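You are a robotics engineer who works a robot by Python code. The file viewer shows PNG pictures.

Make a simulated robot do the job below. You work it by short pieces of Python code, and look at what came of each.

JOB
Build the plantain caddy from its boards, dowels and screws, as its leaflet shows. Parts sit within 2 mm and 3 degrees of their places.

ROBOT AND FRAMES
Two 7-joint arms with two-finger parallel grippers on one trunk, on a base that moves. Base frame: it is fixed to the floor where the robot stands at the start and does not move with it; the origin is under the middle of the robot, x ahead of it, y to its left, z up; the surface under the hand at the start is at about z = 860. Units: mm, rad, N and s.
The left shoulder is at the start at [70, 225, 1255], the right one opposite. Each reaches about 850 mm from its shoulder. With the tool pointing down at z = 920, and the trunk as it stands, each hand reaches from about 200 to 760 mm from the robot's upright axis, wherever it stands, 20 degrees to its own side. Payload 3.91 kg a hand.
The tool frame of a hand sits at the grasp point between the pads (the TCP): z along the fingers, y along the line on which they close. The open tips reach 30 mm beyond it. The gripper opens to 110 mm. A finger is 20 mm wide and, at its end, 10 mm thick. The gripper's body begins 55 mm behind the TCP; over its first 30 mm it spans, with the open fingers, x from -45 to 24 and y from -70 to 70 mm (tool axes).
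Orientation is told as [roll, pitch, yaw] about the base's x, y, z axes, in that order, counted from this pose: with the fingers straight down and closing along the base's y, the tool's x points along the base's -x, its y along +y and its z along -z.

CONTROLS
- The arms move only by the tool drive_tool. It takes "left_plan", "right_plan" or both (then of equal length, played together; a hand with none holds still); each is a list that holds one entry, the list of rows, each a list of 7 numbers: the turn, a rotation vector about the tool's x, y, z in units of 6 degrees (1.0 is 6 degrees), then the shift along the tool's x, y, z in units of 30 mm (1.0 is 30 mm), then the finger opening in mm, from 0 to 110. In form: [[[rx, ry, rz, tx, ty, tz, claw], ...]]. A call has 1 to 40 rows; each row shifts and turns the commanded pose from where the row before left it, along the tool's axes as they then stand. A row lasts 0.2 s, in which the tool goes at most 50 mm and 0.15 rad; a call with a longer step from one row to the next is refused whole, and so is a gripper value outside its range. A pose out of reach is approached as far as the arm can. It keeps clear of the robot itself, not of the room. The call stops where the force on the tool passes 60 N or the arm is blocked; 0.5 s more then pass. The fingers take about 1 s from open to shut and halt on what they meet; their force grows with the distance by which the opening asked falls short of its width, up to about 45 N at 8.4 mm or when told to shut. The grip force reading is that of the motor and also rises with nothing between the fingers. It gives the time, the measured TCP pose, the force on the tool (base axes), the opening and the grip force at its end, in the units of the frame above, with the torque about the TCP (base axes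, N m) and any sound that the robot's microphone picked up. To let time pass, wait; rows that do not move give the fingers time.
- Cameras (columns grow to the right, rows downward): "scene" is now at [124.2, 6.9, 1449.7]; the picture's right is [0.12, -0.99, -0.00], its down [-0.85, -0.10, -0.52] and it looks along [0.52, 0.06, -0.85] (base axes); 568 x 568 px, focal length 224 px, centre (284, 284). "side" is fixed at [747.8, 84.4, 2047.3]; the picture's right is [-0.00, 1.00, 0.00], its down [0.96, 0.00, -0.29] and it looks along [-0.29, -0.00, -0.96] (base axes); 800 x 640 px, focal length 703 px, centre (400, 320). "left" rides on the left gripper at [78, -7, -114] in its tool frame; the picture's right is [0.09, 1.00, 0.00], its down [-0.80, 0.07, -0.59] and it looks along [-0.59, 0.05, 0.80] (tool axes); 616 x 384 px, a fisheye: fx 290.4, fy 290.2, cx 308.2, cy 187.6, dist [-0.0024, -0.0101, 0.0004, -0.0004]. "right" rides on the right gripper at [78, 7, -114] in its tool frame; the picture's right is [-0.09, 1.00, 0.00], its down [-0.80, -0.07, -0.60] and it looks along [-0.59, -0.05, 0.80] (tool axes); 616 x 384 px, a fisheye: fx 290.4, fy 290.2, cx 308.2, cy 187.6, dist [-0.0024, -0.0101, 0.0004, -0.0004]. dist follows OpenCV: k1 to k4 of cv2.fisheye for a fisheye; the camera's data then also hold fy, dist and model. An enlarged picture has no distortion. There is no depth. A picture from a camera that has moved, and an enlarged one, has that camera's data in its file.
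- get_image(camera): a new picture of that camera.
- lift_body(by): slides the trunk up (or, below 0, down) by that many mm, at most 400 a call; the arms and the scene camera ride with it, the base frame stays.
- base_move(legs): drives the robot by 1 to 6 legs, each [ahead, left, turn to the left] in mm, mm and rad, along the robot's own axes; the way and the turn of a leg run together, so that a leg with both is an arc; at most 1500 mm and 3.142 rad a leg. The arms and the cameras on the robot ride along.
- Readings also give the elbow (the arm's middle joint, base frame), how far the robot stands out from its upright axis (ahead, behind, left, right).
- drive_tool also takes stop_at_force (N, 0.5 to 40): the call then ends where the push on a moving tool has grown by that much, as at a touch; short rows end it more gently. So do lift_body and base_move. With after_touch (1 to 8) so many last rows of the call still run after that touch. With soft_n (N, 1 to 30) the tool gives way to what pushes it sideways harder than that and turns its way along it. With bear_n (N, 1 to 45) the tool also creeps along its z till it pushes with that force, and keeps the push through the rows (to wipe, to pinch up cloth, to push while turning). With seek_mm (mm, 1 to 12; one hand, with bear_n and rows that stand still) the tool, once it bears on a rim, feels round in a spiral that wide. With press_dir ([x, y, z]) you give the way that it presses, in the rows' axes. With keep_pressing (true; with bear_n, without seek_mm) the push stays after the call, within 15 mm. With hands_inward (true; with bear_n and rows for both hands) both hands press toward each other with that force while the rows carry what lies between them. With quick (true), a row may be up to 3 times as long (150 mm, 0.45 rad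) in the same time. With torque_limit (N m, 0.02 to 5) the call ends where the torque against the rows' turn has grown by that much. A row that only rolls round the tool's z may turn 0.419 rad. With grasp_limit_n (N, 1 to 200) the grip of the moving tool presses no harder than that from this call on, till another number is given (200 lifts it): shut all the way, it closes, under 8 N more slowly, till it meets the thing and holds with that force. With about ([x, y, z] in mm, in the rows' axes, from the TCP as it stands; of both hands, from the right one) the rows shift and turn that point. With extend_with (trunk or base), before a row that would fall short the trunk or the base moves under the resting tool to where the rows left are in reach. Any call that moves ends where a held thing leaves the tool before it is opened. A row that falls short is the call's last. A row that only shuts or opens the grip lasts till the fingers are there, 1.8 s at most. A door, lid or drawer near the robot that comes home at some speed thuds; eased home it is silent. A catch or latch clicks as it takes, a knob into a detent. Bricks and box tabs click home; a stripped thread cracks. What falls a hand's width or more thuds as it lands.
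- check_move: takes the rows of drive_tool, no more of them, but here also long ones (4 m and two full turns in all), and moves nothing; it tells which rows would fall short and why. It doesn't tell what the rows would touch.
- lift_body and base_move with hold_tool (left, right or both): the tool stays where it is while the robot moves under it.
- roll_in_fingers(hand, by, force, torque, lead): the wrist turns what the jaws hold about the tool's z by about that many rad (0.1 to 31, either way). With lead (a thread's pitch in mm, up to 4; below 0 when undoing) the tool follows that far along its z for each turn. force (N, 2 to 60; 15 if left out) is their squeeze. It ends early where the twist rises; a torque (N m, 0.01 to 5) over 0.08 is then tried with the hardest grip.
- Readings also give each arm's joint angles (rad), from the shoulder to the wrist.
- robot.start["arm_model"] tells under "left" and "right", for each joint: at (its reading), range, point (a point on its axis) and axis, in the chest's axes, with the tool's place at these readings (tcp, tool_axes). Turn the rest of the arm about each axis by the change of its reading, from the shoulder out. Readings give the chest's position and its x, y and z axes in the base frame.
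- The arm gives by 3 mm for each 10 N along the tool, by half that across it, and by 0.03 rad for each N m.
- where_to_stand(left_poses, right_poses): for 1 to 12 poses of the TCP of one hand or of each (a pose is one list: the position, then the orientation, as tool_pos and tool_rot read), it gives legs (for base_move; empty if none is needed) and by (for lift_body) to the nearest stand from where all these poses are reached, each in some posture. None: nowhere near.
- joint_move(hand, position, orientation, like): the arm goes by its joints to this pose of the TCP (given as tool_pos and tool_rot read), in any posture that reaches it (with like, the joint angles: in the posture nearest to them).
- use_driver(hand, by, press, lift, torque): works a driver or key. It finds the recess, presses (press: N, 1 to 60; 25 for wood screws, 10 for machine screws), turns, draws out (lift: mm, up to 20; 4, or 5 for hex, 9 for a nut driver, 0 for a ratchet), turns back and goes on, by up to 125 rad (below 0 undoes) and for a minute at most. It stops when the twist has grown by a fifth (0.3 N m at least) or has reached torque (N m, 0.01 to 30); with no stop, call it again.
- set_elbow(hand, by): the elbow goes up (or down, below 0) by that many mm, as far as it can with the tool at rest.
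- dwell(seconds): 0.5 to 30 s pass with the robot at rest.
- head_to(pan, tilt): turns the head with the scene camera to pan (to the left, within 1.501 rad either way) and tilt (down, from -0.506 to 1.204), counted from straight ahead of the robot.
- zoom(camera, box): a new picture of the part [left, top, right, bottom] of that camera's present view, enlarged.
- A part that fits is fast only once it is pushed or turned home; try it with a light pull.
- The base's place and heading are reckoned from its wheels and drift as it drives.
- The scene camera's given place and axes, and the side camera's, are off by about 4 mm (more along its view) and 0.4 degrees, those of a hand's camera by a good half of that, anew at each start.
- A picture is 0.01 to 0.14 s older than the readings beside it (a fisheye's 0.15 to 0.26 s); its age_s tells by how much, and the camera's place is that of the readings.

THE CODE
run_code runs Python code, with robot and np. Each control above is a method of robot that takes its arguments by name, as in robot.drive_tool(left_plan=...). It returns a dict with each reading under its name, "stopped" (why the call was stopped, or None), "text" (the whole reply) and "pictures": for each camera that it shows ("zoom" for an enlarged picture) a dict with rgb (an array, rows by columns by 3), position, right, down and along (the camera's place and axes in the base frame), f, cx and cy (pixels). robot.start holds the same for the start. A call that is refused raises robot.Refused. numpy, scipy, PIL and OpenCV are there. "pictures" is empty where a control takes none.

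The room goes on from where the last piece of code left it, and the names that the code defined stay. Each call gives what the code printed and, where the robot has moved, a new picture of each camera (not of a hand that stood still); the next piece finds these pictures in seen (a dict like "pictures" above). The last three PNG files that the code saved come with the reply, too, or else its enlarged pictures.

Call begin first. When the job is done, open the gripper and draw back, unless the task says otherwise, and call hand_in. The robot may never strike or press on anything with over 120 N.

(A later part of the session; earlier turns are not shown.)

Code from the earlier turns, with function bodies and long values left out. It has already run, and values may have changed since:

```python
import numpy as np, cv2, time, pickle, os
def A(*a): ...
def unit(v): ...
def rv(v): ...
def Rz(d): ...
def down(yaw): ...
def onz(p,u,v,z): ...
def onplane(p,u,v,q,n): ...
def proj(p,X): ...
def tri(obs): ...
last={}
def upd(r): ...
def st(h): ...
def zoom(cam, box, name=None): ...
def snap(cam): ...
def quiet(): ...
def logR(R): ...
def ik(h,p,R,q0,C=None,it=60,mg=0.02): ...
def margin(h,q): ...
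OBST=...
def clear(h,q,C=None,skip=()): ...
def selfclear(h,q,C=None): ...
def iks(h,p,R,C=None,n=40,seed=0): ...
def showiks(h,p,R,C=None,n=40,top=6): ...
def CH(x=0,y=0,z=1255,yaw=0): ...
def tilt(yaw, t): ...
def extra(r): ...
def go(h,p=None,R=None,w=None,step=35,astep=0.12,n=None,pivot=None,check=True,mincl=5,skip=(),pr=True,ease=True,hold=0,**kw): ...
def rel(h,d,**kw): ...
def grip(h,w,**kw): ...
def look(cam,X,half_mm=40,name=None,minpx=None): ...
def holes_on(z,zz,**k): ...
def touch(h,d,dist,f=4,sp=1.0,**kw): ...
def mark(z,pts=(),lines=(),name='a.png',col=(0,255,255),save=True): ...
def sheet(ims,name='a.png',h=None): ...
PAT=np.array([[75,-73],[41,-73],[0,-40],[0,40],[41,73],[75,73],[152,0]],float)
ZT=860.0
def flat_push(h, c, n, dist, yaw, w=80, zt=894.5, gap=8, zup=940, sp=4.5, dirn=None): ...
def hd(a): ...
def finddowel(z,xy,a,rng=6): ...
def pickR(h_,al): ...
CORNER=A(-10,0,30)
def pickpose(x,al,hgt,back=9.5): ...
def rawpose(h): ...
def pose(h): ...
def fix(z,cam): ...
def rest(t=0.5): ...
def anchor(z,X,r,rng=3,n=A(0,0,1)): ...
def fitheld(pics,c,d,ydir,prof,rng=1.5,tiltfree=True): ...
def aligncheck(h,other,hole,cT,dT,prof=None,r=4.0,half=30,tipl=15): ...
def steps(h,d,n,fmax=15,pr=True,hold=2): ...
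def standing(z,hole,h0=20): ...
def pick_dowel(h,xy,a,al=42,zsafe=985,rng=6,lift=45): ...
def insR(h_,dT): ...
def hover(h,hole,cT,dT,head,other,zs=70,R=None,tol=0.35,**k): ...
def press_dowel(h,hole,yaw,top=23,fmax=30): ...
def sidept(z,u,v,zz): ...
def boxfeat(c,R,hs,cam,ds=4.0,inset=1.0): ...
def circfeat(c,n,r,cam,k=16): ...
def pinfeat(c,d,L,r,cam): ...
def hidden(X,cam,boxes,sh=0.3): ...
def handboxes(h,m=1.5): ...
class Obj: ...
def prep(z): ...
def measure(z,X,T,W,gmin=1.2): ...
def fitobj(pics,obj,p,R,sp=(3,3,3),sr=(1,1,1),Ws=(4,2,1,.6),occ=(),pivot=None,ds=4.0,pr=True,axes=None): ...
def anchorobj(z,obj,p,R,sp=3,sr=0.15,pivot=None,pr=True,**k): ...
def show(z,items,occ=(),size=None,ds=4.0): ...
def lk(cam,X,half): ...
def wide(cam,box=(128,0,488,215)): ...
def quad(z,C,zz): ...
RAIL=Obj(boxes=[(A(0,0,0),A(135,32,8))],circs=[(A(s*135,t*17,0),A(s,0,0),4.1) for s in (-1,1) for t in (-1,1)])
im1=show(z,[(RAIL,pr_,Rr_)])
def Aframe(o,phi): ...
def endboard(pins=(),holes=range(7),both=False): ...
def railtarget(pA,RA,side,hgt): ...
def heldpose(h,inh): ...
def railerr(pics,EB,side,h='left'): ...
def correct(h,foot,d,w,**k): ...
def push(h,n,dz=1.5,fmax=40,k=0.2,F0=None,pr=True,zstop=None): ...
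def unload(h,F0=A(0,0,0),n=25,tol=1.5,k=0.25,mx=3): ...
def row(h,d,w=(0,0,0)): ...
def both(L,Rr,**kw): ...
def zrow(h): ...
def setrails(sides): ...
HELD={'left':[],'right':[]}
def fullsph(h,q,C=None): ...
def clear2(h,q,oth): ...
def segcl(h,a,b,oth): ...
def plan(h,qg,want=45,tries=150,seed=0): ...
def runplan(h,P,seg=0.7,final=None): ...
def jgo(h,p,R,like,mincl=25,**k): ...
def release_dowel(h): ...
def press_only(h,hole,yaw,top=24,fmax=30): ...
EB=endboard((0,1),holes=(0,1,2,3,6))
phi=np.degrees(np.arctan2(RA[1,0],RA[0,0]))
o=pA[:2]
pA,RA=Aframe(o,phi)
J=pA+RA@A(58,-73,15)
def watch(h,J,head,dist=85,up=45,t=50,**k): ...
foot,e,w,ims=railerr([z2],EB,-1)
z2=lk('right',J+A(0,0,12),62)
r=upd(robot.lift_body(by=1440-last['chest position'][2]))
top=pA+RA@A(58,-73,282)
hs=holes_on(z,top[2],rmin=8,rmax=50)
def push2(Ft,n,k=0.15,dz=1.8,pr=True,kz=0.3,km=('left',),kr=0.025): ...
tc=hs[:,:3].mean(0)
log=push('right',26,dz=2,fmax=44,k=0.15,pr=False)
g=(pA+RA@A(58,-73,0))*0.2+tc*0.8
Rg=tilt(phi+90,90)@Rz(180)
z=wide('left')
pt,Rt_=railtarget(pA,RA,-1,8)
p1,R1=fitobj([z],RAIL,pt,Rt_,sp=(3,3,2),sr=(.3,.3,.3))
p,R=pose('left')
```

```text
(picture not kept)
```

```python
push2({'left':0,'right':30},16,pr=False,dz=2.5,kr=0.012); st('left')
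grip('left',90); unload('right',k=0.35,mx=4); rel('right',[0,0,45],pr=False); p,R=pose('left'); rel('left',-R[:,2]*110,step=15,pr=False)
go('left',A(280,-60,955),tilt(-80,78)@Rz(180),w=110,hold=1); rest()
zl=lk('left',J-A(0,0,10),55)
go('right',A(290,-270,1240),down(98.5),w=110,hold=1); rest()
z=wide('right'); hs=holes_on(z,1146.1,rmin=4,rmax=40); print(hs)
sheet([zl,z],h=500)
```

```text
left p [ 292.2 -194.9 1091.7] z [0.151, -0.989, 0.008] y [-0.989, -0.151, -0.0] F [-0.8, -1.0, -0.1] M [0.0, -0.03, 0.14] w 63.6 g 45.2 | q [0.67, 0.33, -1.51, 1.44, 0.07, 0.37, -2.43] el [131.0, 303.0, 1214.0] 
right p [ 291.4 -199.2 1176.4] z [0.001, -0.003, -1.0] y [-0.989, -0.147, -0.001] F [0.0, -0.2, -0.7] M [-0.03, 0.0, -0.01] w 0.0 g 32.1 | q [2.0, 0.84, -2.08, 2.1, -1.28, 0.15, 1.06] el [150.0, -435.0, 1518.0] 
left p [277.5 -61.  954.3] z [0.166, -0.964, -0.208] y [-0.985, -0.171, 0.003] F [-0.2, -0.3, 0.0] M [-0.01, 0.0, -0.01] w 109.8 g 0.0 | q [0.6, 0.55, -1.6, 1.35, 0.06, 0.5, -2.5] el [99.0, 364.0, 1220.0] 
right p [ 288.7 -270.9 1239.7] z [-0.0, 0.002, -1.0] y [-0.989, -0.151, 0.0] F [-0.5, -0.7, 0.2] M [0.01, -0.03, -0.01] w 110.1 g 0.0 | q [2.31, 1.04, -2.22, 2.11, -1.4, 0.31, 0.84] el [85.0, -472.0, 1547.0] 
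[[ 297.31 -342.81 1146.1     9.91  301.79  206.91]
 [ 330.7  -337.81 1146.1     9.99  233.75  214.08]
 [ 275.82 -199.17 1146.1     7.73  321.03  446.45]
 [ 309.21 -194.22 1146.1     8.11  275.42  449.59]]
at 754 s; pictures: scene, right, left, side, a.png
```

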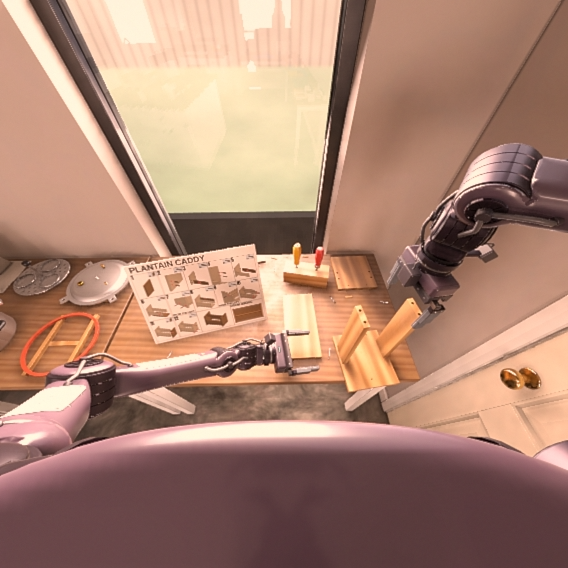

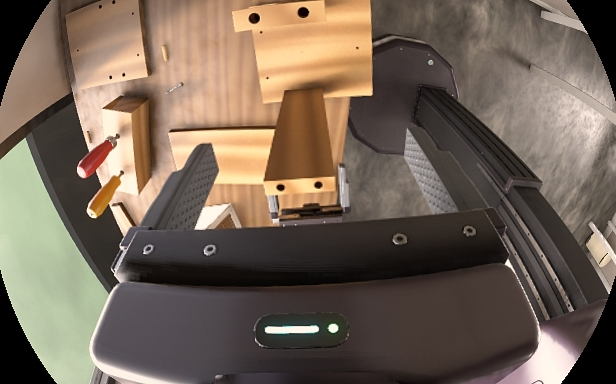

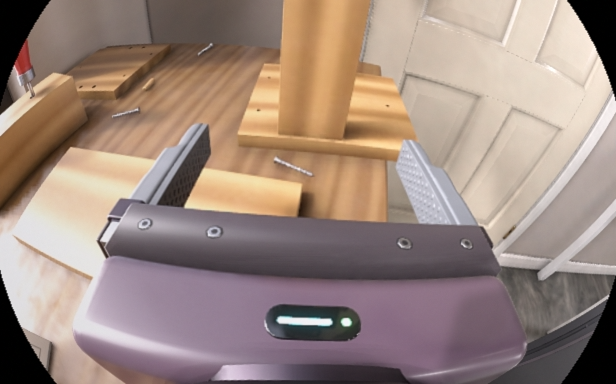

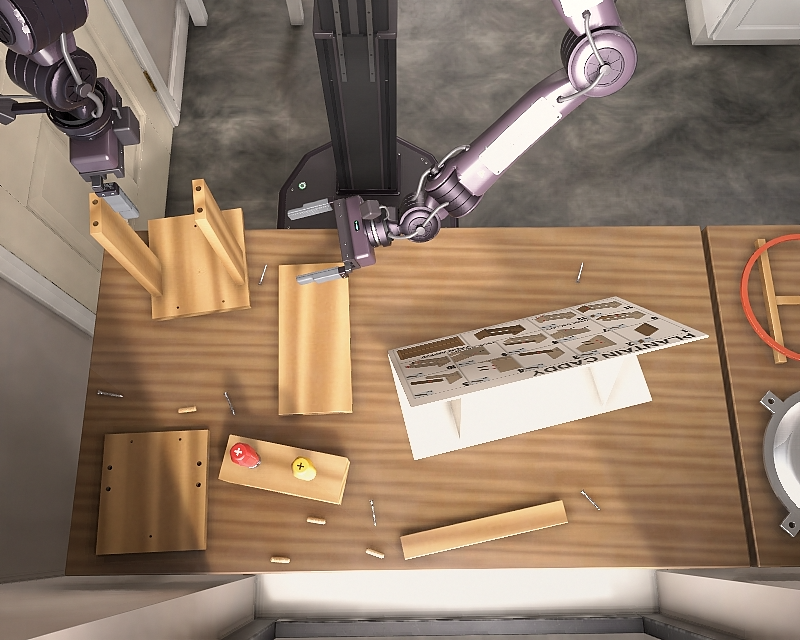

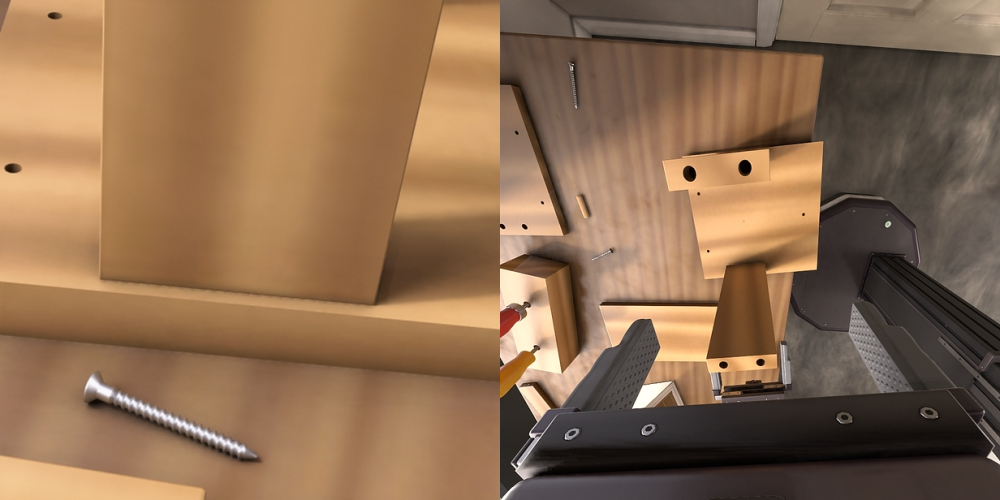

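```python
sc=snap('scene'); 
zsc=zoom('scene',[283,238,343,298]); zsd=zoom('side',[210,410,360,530])
sheet([zsc],'a.png')
print(tri([(zsd,149,222),(sc,320,248.5)]))
C0=CH(z=1443)
for zt in (1290,1330):
    print('z',zt)
    for x_ in (320,360,400,450,500,550):
        s=''
        for y_ in (-380,-300,-220,-140,-60):
            L=iks('right',A(x_,y_,zt),down(45),C0,n=14); L=[q for q in L if selfclear('right',q,C0)>30]
            if L:
                q=max(L,key=lambda q:margin('right',q)[:6].min()); s+=' %.2f%s'%(margin('right',q)[:6].min(),'u' if q[1]>1.57 else 'n')
            else: s+='  --  '
        print(x_,s)
```

```text
(array([ 638.7 , -137.41, 1061.48]), array([3.45, 3.45]))
z 1290
320  0.08u 0.10u 0.07u 0.10u 0.22n
360  0.05u 0.15u 0.20u 0.24n 0.35n
400  0.05u 0.20u 0.22u 0.34n 0.42n
450  0.11u 0.17u 0.20n 0.31n 0.38n
500  0.17u 0.10n 0.19n 0.29n 0.35n
550  0.02n 0.08n 0.16n 0.25n 0.32n
z 1330
320  0.10u 0.10u 0.08n 0.14u 0.25n
360  0.09u 0.25u 0.16u 0.27n 0.37n
400  0.19u 0.17u 0.18n 0.32n 0.40n
450  0.18u 0.08n 0.21n 0.31n 0.35n
500  0.05n 0.10n 0.18n 0.28n 0.32n
550  0.02n 0.07n 0.14n 0.23n 0.30n
at 754 s; pictures: a.png
```

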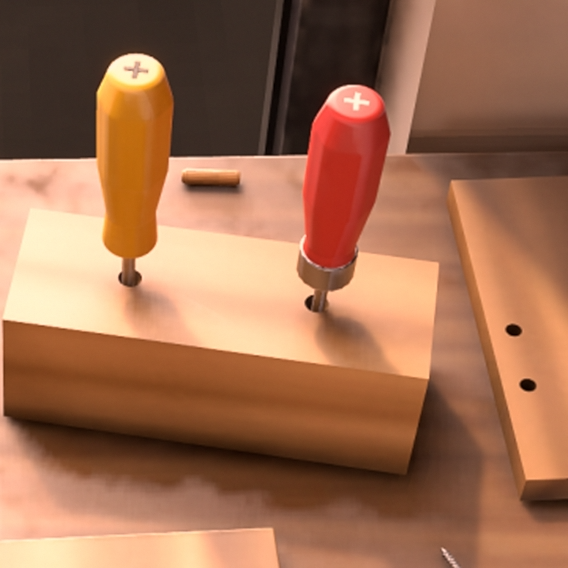

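```python
SEEDS={'right':[A(2.2,.7,-2.2,1.9,-1.1,.4,1.2),A(1.2,1.1,-1.7,1.7,-1,-.2,1.5),A(.3,1.2,-1.2,1.7,0,.4,.5),A(0,.4,-.3,1.7,-.3,-.6,0),A(1.9,.3,-2.0,1.4,-1.1,.3,1.3),A(-.5,2.3,.3,2,-1.1,.5,.7)],
       'left':[A(.7,.4,-1.6,1.5,.1,.3,-2.4),A(1.2,.6,-1.9,1.8,.3,0,-2),A(.2,.3,-.9,1.6,-.4,0,.2),A(1.3,1,-1.7,1.8,-1.1,-.3,1.5),A(.3,1.3,-1.3,1.9,0,.3,0)]}
def bestq(h,p,R,C,skip=('A','rail1','rail-1'),j7=True):
    best=(-9,None)
    for s in SEEDS[h]:
        q,ok=ik(h,p,R,s,C,it=40)
        if not ok and not j7: continue
        if not ok:
            s=s.copy(); s[6]=-s[6]; q,ok=ik(h,p,R,s,C,it=40)
        if ok:
            m_=margin(h,q); sc_=min(m_[:6].min(),0.5*(q[3]-0.2),(selfclear(h,q,C)-5)/150,clear(h,q,C,skip)[0]/120)
            if sc_>best[0]: best=(sc_,q)
    return best
def evalsite(bx,by,byaw,O,ph,pr=False):
    C=(A(bx,by,1443)+Rz(byaw)@A(5,0,0),Rz(byaw)); U=hd(ph); V=hd(ph+90); O=np.r_[O,0]; Z=lambda z:A(0,0,z); out={}
    RL=tilt(ph-90,90)@Rz(180)
    for k,(h,p,R) in {'Lbot':('left',O+49*V+Z(1085),RL),'Lhan':('left',O+152*U+22*V+Z(1085),RL),'d1':('right',O+40*V+Z(1315),down(60)),'d2':('right',O-40*V+Z(1315),down(60)),'d3':('right',O+152*U+Z(1315),down(60)),
        'pick':('right',A(641,-138,1016),down(60)),'ins':('right',O-65*V+Z(1195),tilt(ph+50,55)),'rotR':('right',O+58*U-93*V+Z(1040),tilt(ph+90,90)),'rotL':('left',O+58*U+93*V+Z(1040),RL)}.items():
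        s,q=bestq(h,p,R,C); out[k]=round(float(s),2)
    return out
t0=time.time()
for b,O,ph in [((30,0,-10),(365,-210),20),((40,-30,-10),(375,-230),15),((50,-50,-5),(385,-220),12),((60,-20,-15),(385,-230),10),((40,-60,0),(390,-200),20)]:
    print(b,O,ph,evalsite(*b,O,ph))
print(time.time()-t0); quiet()
```

```text
(30, 0, -10) (365, -210) 20 {'Lbot': 0.59, 'Lhan': 0.54, 'd1': 0.17, 'd2': 0.12, 'd3': 0.17, 'pick': 0.1, 'ins': 0.41, 'rotR': 0.07, 'rotL': 0.75}
(40, -30, -10) (375, -230) 15 {'Lbot': 0.62, 'Lhan': 0.46, 'd1': 0.18, 'd2': 0.13, 'd3': 0.17, 'pick': 0.14, 'ins': 0.29, 'rotR': 0.2, 'rotL': 0.74}
(50, -50, -5) (385, -220) 12 {'Lbot': 0.64, 'Lhan': 0.32, 'd1': 0.18, 'd2': 0.14, 'd3': 0.15, 'pick': 0.22, 'ins': 0.21, 'rotR': 0.38, 'rotL': 0.68}
(60, -20, -15) (385, -230) 10 {'Lbot': 0.66, 'Lhan': 0.35, 'd1': 0.2, 'd2': 0.13, 'd3': 0.18, 'pick': 0.15, 'ins': 0.31, 'rotR': 0.24, 'rotL': 0.62}
(40, -60, 0) (390, -200) 20 {'Lbot': 0.63, 'Lhan': 0.35, 'd1': 0.17, 'd2': 0.13, 'd3': 0.14, 'pick': 0.22, 'ins': 0.21, 'rotR': 0.33, 'rotL': 0.72}
2.4190590381622314
at 754 s; pictures: q.png
```

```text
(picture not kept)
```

```python
go('left',A(260,20,1000),tilt(-75,70)@Rz(180),pr=False)
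go('right',A(165,-290,1225),tilt(60,12),w=80,pr=False)
go('right',A(150,-285,1080),down(20),pr=False)
go('right',A(160,-285,1000),down(8.4),hold=1); rest()
z=wide('right'); FR=Obj(boxes=[(A(81,0,-8),A(95,85,8)),(A(58,73,135),A(32,8,135)),(A(58,-73,135),A(32,8,135))],circs=[(A(*PAT[i],0),A(0,0,1),2.3) for i in (2,3,6)]+[(A(*PAT[i],-16),A(0,0,-1),2.3) for i in (2,3,6)]+[(A(*PAT[i],270),A(0,0,1),4.05) for i in (0,1,4,5)])
pA,RA=fitobj([z],FR,pA,RA,sp=(2,2,.3),sr=(.05,.05,.6)); phi=np.degrees(np.arctan2(RA[1,0],RA[0,0])); o=pA[:2]; pA,RA=Aframe(o,phi); print(o,phi)
for k in ('A','rail1','rail-1'): OBST.pop(k,None)
flat_push('right',pA+RA@A(176,0,0),RA[:,0],110,phi+180)
o=o-RA[:2,0]*110; pA,RA=Aframe(o,phi)
go('right',A(265,-270,1000),down(8.4),hold=1,w=110); rest(); z=wide('right')
pA,RA=fitobj([z],FR,pA,RA,sp=(4,4,.3),sr=(.05,.05,1),Ws=(7,4,2,1,.6)); phi=np.degrees(np.arctan2(RA[1,0],RA[0,0])); o=pA[:2]; pA,RA=Aframe(o,phi); print(o,phi)
setrails([1,-1]); OBST['A']=(pA+RA@A(81,0,-8),RA,A(95,85,8))
sheet([show(z,[(FR,pA,RA)])])
```

```text
Traceback (most recent call last):
  File "code75", line 3, in <module>
    go('right',A(165,-290,1225),tilt(60,12),w=80,pr=False)
    ~~^^^^^^^^^^^^^^^^^^^^^^^^^^^^^^^^^^^^^^^^^^^^^^^^^^^^
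RuntimeError: right hand would fall short: row 5, 6, 7, 8 (row 5: joint 3, 5 at its end (1 is at the shoulder); short by 4.0 mm and 0.017 rad; the last pose is in reach with the trunk moved by -150.0 mm; with extend_with the robot looks for a place from which the rows are in reach){'ok': False, 'cl': (68, 'wallR5'), 'sc': 90, 'mg': 0.02}
at 756 s; pictures: scene, left, side
```

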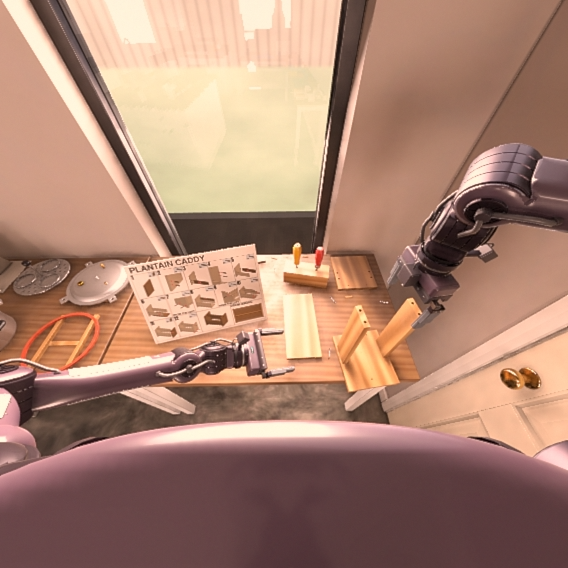

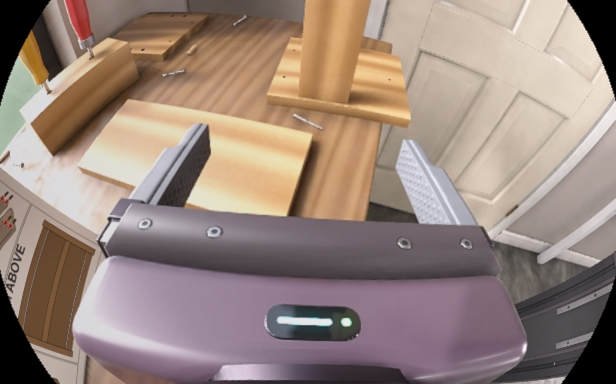

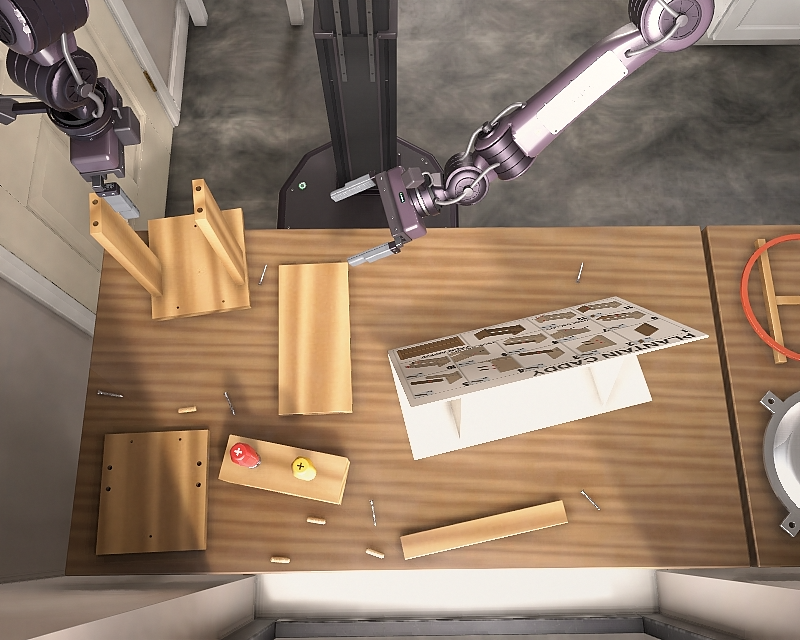

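```python
go('right',A(215,-230,1225),tilt(90,18),w=60,pr=False)
go('right',A(165,-260,1130),tilt(60,35),pr=False)
go('right',A(160,-280,1060),tilt(30,20),pr=False)
go('left',A(240,60,1070),tilt(-70,70)@Rz(180),pr=False)
r=upd(robot.lift_body(by=-60)); extra(r)
go('right',A(165,-285,990),down(8.4),hold=1,w=110); rest()
z=wide('right'); FR=Obj(boxes=[(A(81,0,-8),A(95,85,8)),(A(58,73,135),A(32,8,135)),(A(58,-73,135),A(32,8,135))],circs=[(A(*PAT[i],0),A(0,0,1),2.3) for i in (2,3,6)]+[(A(*PAT[i],-16),A(0,0,-1),2.3) for i in (2,3,6)]+[(A(*PAT[i],270),A(0,0,1),4.05) for i in (0,1,4,5)])
def refitA(z,pA,RA,obj,**k):
    k.setdefault('sp',(3,3,.3)); k.setdefault('sr',(.05,.05,.8))
    p,R=fitobj(z if isinstance(z,list) else [z],obj,pA,RA,**k); dy=logR(R@RA.T)[2]; R=rv([0,0,dy])@RA; p[2]=pA[2]
    print('frame',p,'%.2f'%np.degrees(np.arctan2(R[1,0],R[0,0]))); return p,R
pA,RA=refitA(z,pA,RA,FR); phi=np.degrees(np.arctan2(RA[1,0],RA[0,0]))
for k in ('A','rail1','rail-1'): OBST.pop(k,None)
flat_push('right',pA+RA@A(176,0,0),RA[:,0],110,phi+180)
pA=pA-RA[:,0]*110
go('right',A(265,-270,990),down(8.4),hold=1,w=110); rest(); z=wide('right')
pA,RA=refitA(z,pA,RA,FR,Ws=(7,4,2,1,.6))
setrails([1,-1]); OBST['A']=(pA+RA@A(81,0,-8),RA,A(95,85,8))
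sheet([show(z,[(FR,pA,RA)])])
```

```text
right p [ 165.8 -286.   990.1] z [0.0, 0.0, -1.0] y [-0.146, 0.989, 0.0] F [-0.3, -0.3, -0.2] M [0.01, -0.02, 0.0] w 110.0 g 0.1 | q [1.64, 1.36, -2.18, 2.31, -1.14, -0.34, 2.29] el [30.0, -518.0, 1369.0] 
fit n [164] in 0.71 d [-0.4  -1.04  0.18] rot [ 0.   -0.01  0.09] sd [0.06 0.08 0.14] [0.05 0.04 0.04]
frame [ 360.43 -260.12  876.1 ] -171.48
right p [ 285.4 -270.5  894. ] z [-0.002, 0.002, -1.0] y [-0.148, 0.989, 0.002] F [-3.6, -1.0, 0.4] M [0.01, 0.04, -0.01] w 79.7 g 0.0 | q [1.32, 0.94, -2.0, 1.72, -0.96, -0.23, 2.16] el [136.0, -454.0, 1321.0] 
right p [ 265.5 -271.9  990. ] z [-0.001, 0.002, -1.0] y [-0.147, 0.989, 0.002] F [-0.7, -1.0, 0.2] M [0.0, 0.02, 0.0] w 109.8 g 0.0 | q [1.51, 1.1, -1.94, 2.0, -1.19, -0.2, 2.29] el [102.0, -484.0, 1366.0] 
fit n [137] in 0.85 d [-1.5   1.35  0.44] rot [ 0.    0.01 -0.18] sd [0.06 0.09 0.14] [0.05 0.05 0.04]
frame [ 467.72 -242.49  876.1 ] -171.67
at 780 s; pictures: scene, right, left, side, a.png
```

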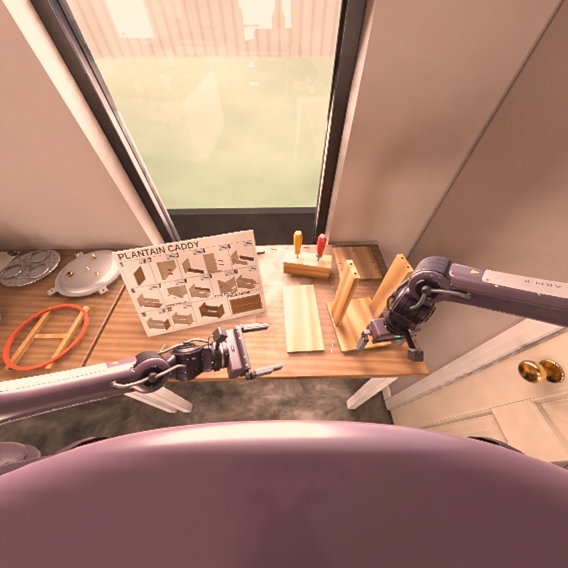

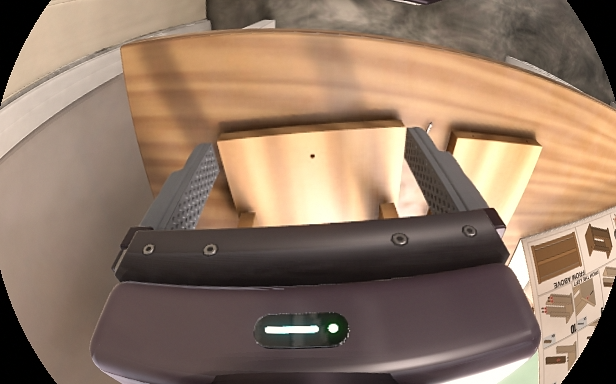

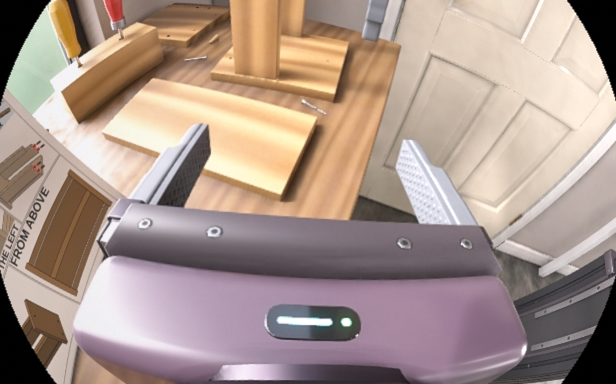

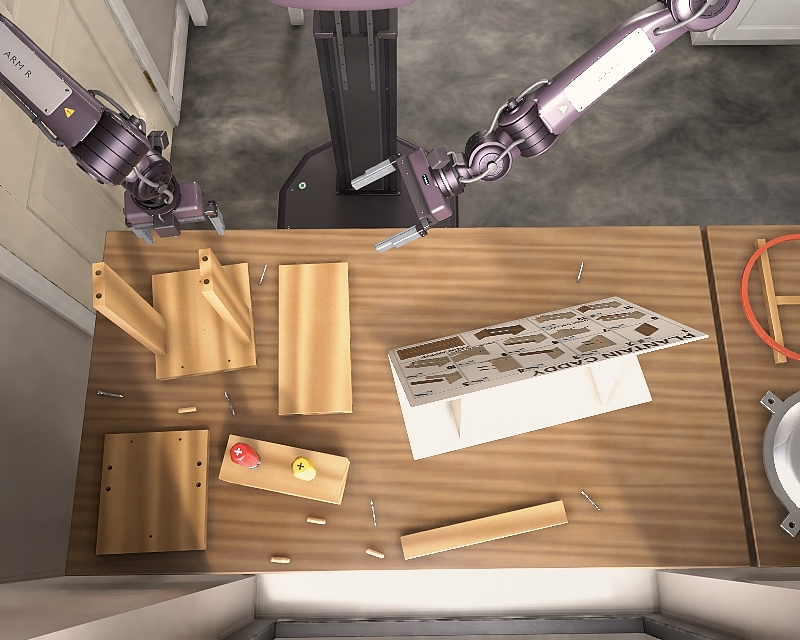

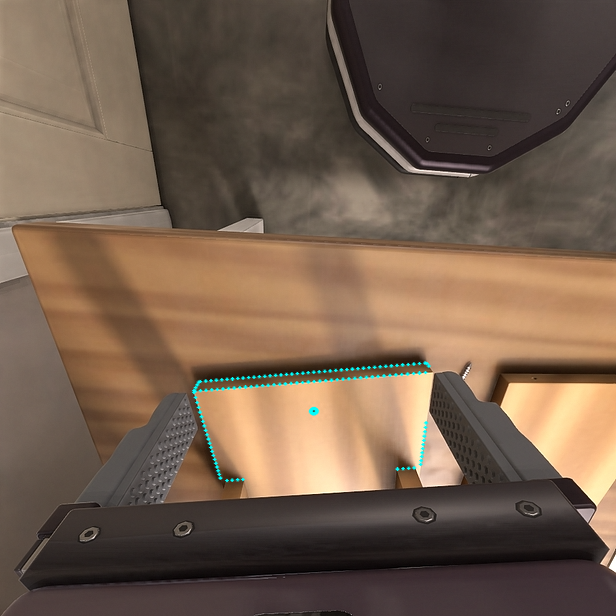

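```python
go('right',A(280,-153,960),down(-15),w=30,pr=False)
go('right',A(290,-156,925),down(-15),hold=1); rest()
zs1=look('right',A(296,-158,863),32)
go('right',A(235,-70,940),tilt(0,35),w=110,hold=1); rest()
zb1=lk('right',A(282,-68,868),75)
sheet([zs1,zb1])
```

```text
right p [ 290.6 -153.9  923.8] z [-0.002, 0.004, -1.0] y [0.261, 0.965, 0.003] F [-0.5, 0.6, -0.2] M [0.01, -0.01, 0.03] w 29.9 g 0.1 | q [1.31, 0.67, -1.89, 1.74, -1.12, -0.28, 2.87] el [185.0, -394.0, 1312.0] 
right p [232.7 -70.9 939.3] z [0.574, 0.001, -0.819] y [0.001, 1.0, 0.002] F [0.1, 0.4, -0.1] M [-0.01, 0.01, -0.02] w 109.7 g 0.1 | q [1.06, 0.55, -1.91, 2.05, -1.0, -1.26, 2.85] el [182.0, -363.0, 1247.0]
at 785 s; pictures: scene, right, side, a.png
```

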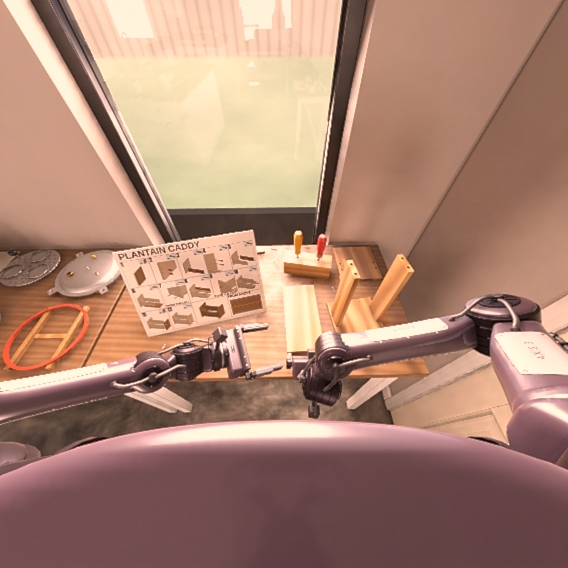

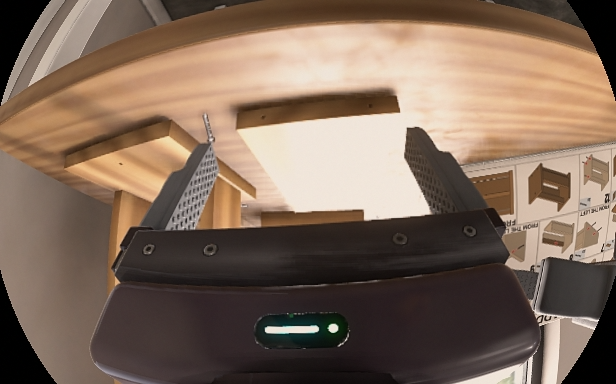

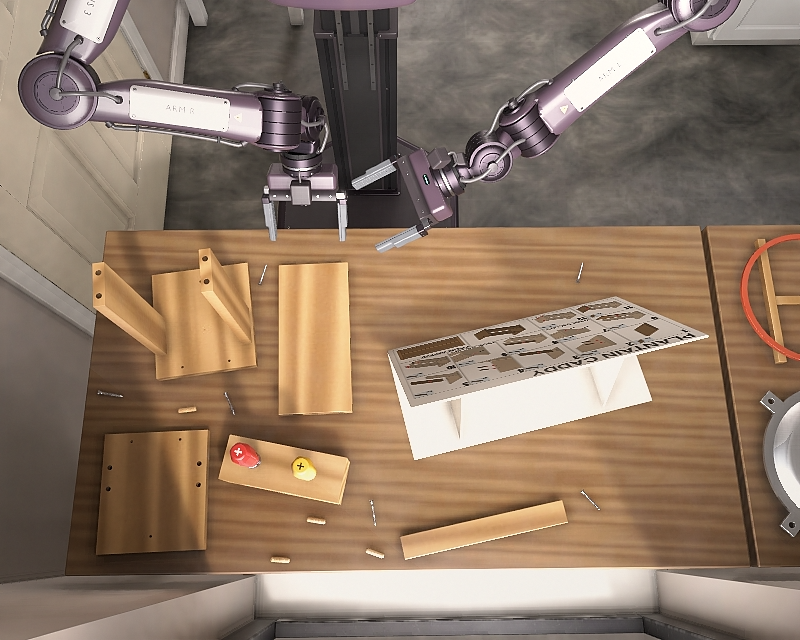

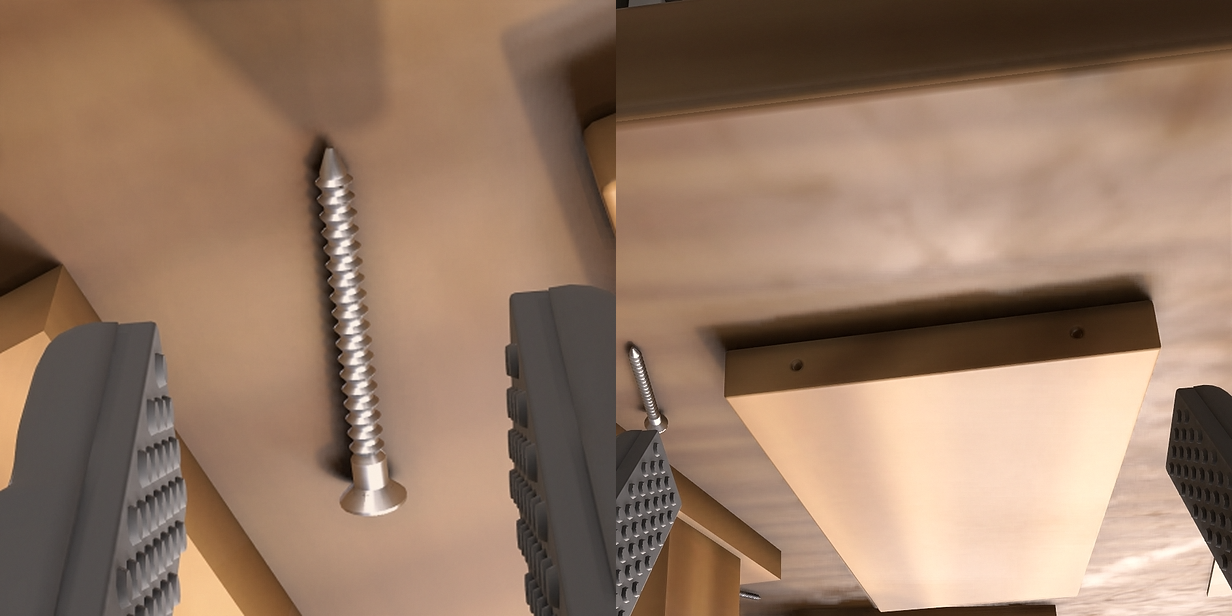

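```python
t_=onz(zs1,329,148,861.9); h_=onz(zs1,373,498,864); print(t_,h_,np.linalg.norm(t_-h_))
print('head d',np.linalg.norm(onz(zs1,339,502,864)-onz(zs1,407,494,864)),'shank',np.linalg.norm(onz(zs1,352,465,863.8)-onz(zs1,386,461,863.8)),'thread',np.linalg.norm(onz(zs1,333,327,863)-onz(zs1,370,323,863)))
print('along',[np.linalg.norm(onz(zs1,u,v,863.8)-h_) for u,v in [(371,484),(368,455)]],np.linalg.norm(onz(zs1,333,182,862)-t_))
c1=onz(zb1,109,395,876.1); c2=onz(zb1,544,349,876.1); c3=onz(zb1,263,611,876.1); print(c1,c2,c3,np.linalg.norm(c1-c2),np.linalg.norm(c1-c3))
an=np.degrees(np.arctan2(*(c3-c1)[1::-1])); print(an)
BOT=Obj(boxes=[(A(0,0,0),A(135,61.5,8))],circs=[(A(s*135,t*40,0),A(s,0,0),1.6) for s in (-1,1) for t in (-1,1)])
pb,Rb=fitobj([zb1],BOT,(c1+c2)/2+hd(an)*135-A(0,0,8),Rz(an),sp=(3,3,.5),sr=(.1,.1,1)); print(pb)
for u,v in [(181,365),(461,333),(109,395),(544,349),(110,350),(538,301)]: print(Rb.T@(onplane(zb1,u,v,pb-Rb[:,0]*135,Rb[:,0])-pb))
sheet([show(zb1,[(BOT,pb,Rb)])])
```

```text
[ 279.13 -150.82  861.9 ] [ 319.03 -160.11  864.  ] 41.02267354839762
head d 7.88411813170713 shank 3.893547015302186 thread 4.037892105151745
along [np.float64(1.7814094908713372), np.float64(5.612565667622946)] 3.615103512908834
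[ 282.65 -125.76  876.1 ] [278.3   -4.33 876.1 ] [ 546.05 -112.57  876.1 ] 121.50654972323977 263.736025357367
2.866747289836384
fit n [225] in 0.83 d [ 2.53  0.4  -1.32] rot [0.08 0.04 0.25] sd [0.15 0.04 0.05] [0.06 0.04 0.02]
[417.83 -57.89 866.78]
[-135.    -40.36   -0.25]
[-135.    40.1    0.1]
[-135.    -61.89    6.99]
[-135.     61.48    8.24]
[-135.    -62.08   -8.31]
[-135.     62.26   -7.31]
at 785 s; pictures: a.png
```

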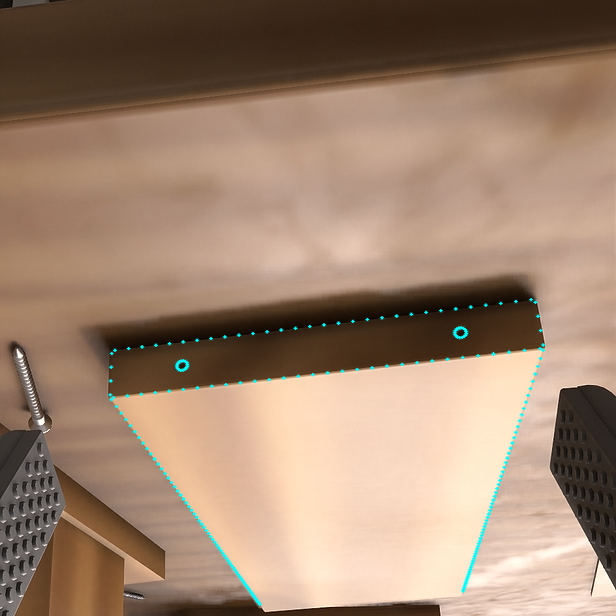

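```python
Cs=(A(45,-40,1443)+Rz(-8)@A(5,0,0),Rz(-8))
SEEDS['right']+= [A(.8,1.2,-1.7,1.7,0,0,-2),A(0,.7,-.5,1.8,-.4,-.5,-2.4)]
for xy in [(270,-400),(330,-410),(400,-410),(517,-405)]:
    s=''
    for h_ in (-20,10,40,70,85):
        R=pickR(h_,35); sc_,q=bestq('right',A(*xy,861)-R@CORNER,R,Cs,skip=('A','rail1','rail-1','table')); s+=' %d: %.2f'%(h_,sc_)
    print(xy,s)
quiet()
```

```text
(270, -400)  -20: 0.55 10: 0.44 40: 0.23 70: 0.01 85: 0.13
(330, -410)  -20: 0.65 10: 0.48 40: 0.17 70: 0.34 85: 0.42
(400, -410)  -20: 0.76 10: 0.47 40: 0.40 70: 0.50 85: 0.49
(517, -405)  -20: 0.63 10: 0.60 40: 0.51 70: 0.33 85: 0.25
at 785 s; pictures: q.png
```

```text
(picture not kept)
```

```python
def pick_flat(h,c,yaw,w=14,skip=()):
    go(h,A(c[0],c[1],915),down(yaw),w=w,pr=False,skip=skip); go(h,A(c[0],c[1],894),down(yaw),step=8,pr=False,check=False,stop_at_force=4)
    if last['stopped']: st(h); raise RuntimeError('touched early')
    touch(h,[0,0,-1],8,f=2.5,sp=0.6); rel(h,[0,0,0.3],pr=False); st(h)
    grip(h,0); rest(); rel(h,[0,0,35],step=10)
def lay_flat(h,c,yaw,skip=()):
    go(h,A(c[0],c[1],896),down(yaw),step=15,pr=False,skip=skip); touch(h,[0,0,-1],10,f=2.5,sp=0.6); rel(h,[0,0,0.3],pr=False)
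    grip(h,14); rest(); rel(h,[0,0,35],step=10,pr=False)
go('right',A(270,-150,950),down(-12),w=14,pr=False)
c=h_=onz(zs1,373,498,864); d=unit((t_-h_)*A(1,1,0)); c=h_+d*19; yaw=np.degrees(np.arctan2(-d[1],-d[0])); print(c,yaw)
go('right',A(c[0],c[1],920),down(yaw),hold=1,pr=False); rest()
z=look('right',c,30); print(proj(z,h_),proj(z,t_)); im1=mark(z,pts=[h_,t_],save=False)
pick_flat('right',c,yaw)
rest(); p,R=pose('right'); z=look('right',p+R@A(0,0,28),30); sheet([im1,z],h=450)
```

```text
[ 300.52 -155.8   864.  ] -13.109734324889834
Traceback (most recent call last):
  File "code80", line 12, in <module>
    go('right',A(c[0],c[1],920),down(yaw),hold=1,pr=False); rest()
    ~~^^^^^^^^^^^^^^^^^^^^^^^^^^^^^^^^^^^^^^^^^^^^^^^^^^^^
RuntimeError: clearance {'ok': True, 'cl': (3, 'rail-111'), 'sc': 155, 'mg': 0.15}
at 788 s; pictures: scene, right, side
```

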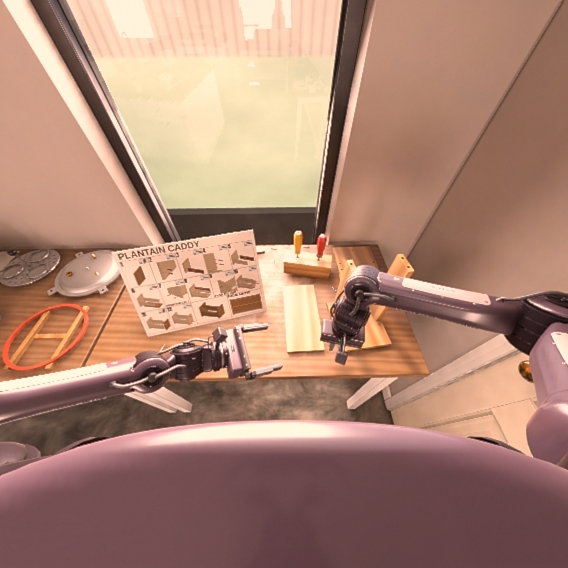

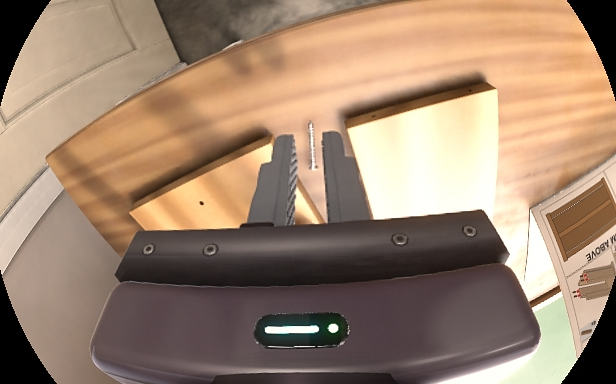

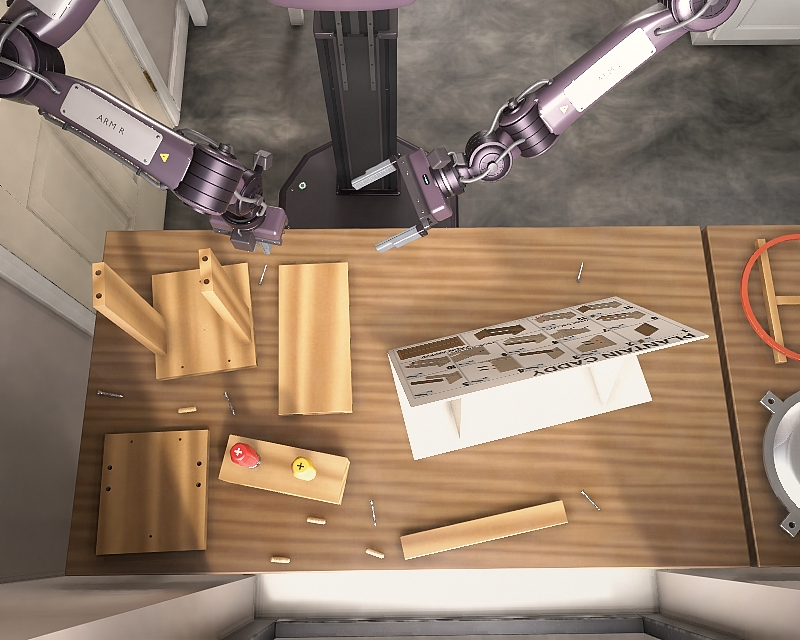

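```python
def pick_flat(h,c,R,corner,w=14,skip=()):
    P=lambda hgt:A(c[0],c[1],ZT+hgt)-R@corner
    go(h,P(25),R,w=w,pr=False,skip=skip); go(h,P(4),R,step=8,pr=False,skip=skip,stop_at_force=4)
    if last['stopped']: st(h); raise RuntimeError('touched early')
    touch(h,[0,0,-1],8,f=2.5,sp=0.6); rel(h,[0,0,0.3],pr=False); st(h)
    grip(h,0); rest(); rel(h,[0,0,35],step=10)
def lay_flat(h,c,R,corner,skip=()):
    go(h,A(c[0],c[1],ZT+6)-R@corner,R,step=15,pr=False,skip=skip); touch(h,[0,0,-1],10,f=2.5,sp=0.6); rel(h,[0,0,0.3],pr=False)
    grip(h,14); rest(); rel(h,[0,0,35],step=10,pr=False)
R=tilt(yaw,14); cc=h_+d*22; cor=A(10,0,30)
go('right',A(cc[0],cc[1],ZT+30)-R@cor,R,hold=1); rest()
z=look('right',cc,30); im1=mark(z,pts=[h_,t_],save=False)
pick_flat('right',cc,R,cor)
rest(); p,R_=pose('right'); z=look('right',p+R_@A(0,0,28),30); sheet([im1,z],h=450)
```

```text
right p [ 302.1 -154.8  922.8] z [0.232, -0.055, -0.971] y [0.234, 0.972, 0.001] F [1.0, 0.2, 0.0] M [-0.02, -0.04, 0.02] w 14.5 g 0.2 | q [1.07, 0.74, -1.64, 1.83, -1.15, -0.69, 2.78] el [158.0, -410.0, 1266.0] 
  >> stopped in row 11 (right hand): the force on the tool changed by as much as was asked; the commanded pose now lies on the row's line, as far along as the tool got
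right p [ 300.8 -156.1  892.1] z [0.239, -0.054, -0.969] y [0.224, 0.975, 0.001] F [0.7, -0.1, -0.3] M [-0.02, 0.02, 0.0] w 14.5 g 0.2 | q [1.02, 0.73, -1.67, 1.76, -1.03, -0.72, 2.68] el [150.0, -409.0, 1252.0] 
right p [ 300.3 -154.1  928.1] z [0.238, -0.054, -0.97] y [0.224, 0.975, 0.001] F [1.0, 0.1, 0.1] M [0.02, -0.04, -0.02] w 2.6 g 45.2 | q [1.05, 0.75, -1.62, 1.84, -1.17, -0.7, 2.77] el [152.0, -414.0, 1264.0]
at 798 s; pictures: scene, right, side, a.png
```

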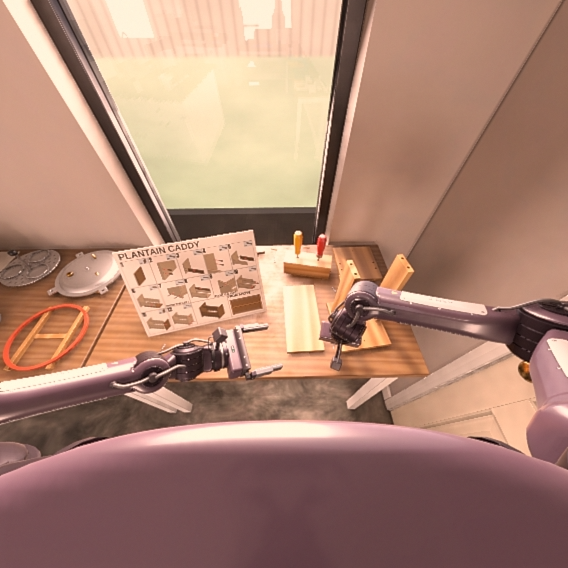

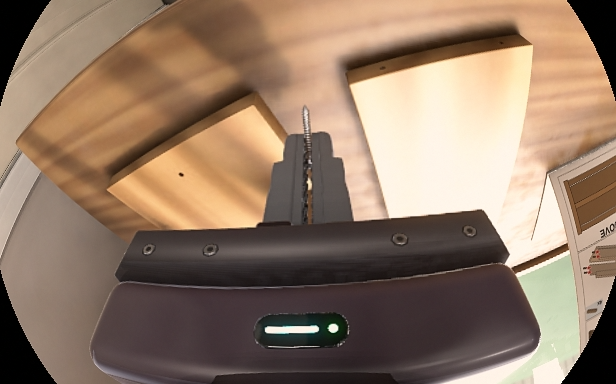

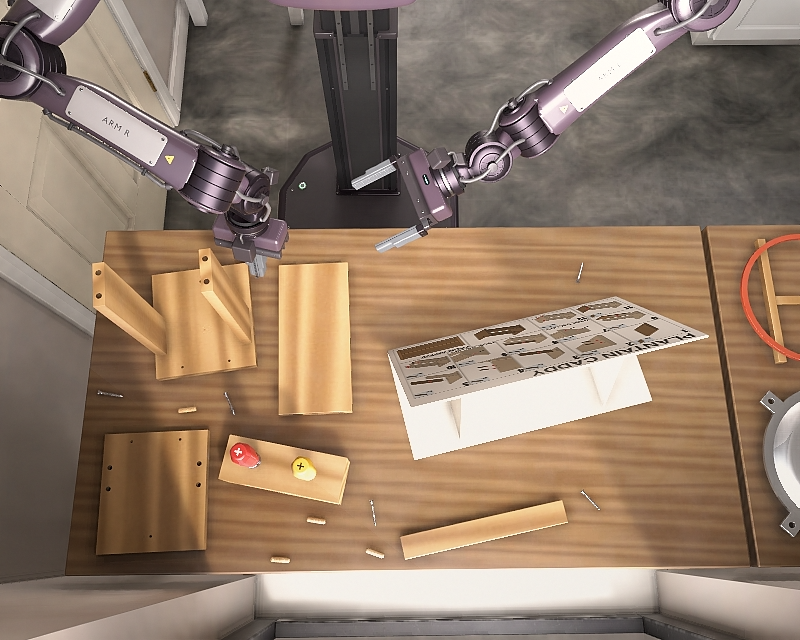

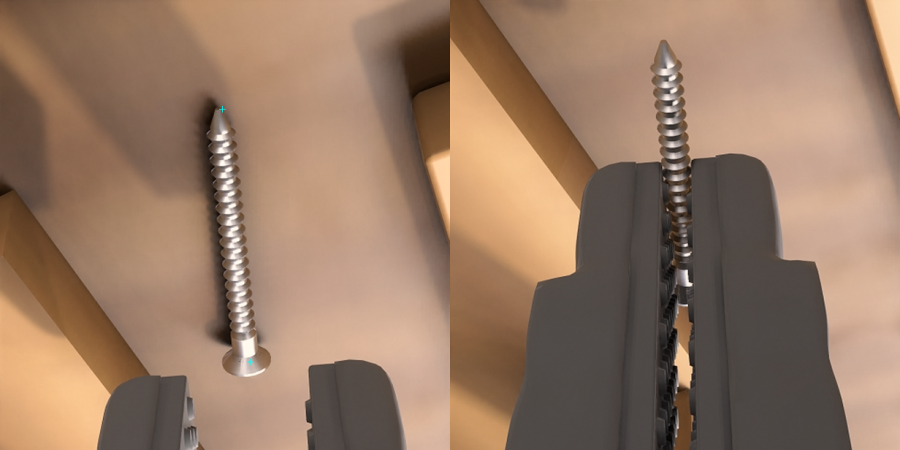

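```python
go('right',A(230,-200,960),tilt(0,14),pr=False)
go('right',A(215,-350,950),tilt(90,14),pr=False)
R=tilt(175,14); go('right',A(255,-400,935),R)
lay_flat('right',A(265,-402),R,cor); rest()
z=look('right',A(262,-402,863),35); sheet([z],h=350)
```

```text
right p [ 253.9 -401.2  935.7] z [-0.243, 0.022, -0.97] y [-0.089, -0.996, 0.0] F [-0.4, 0.3, 0.4] M [-0.02, 0.02, 0.02] w 2.6 g 44.7 | q [1.28, 1.16, -1.82, 1.55, -1.28, 0.01, -1.1] el [81.0, -491.0, 1336.0] 
  >> stopped in row 11 (right hand): the force on the tool changed by as much as was asked; the commanded pose now lies on the row's line, as far along as the tool got
at 815 s; pictures: scene, right, side, a.png
```

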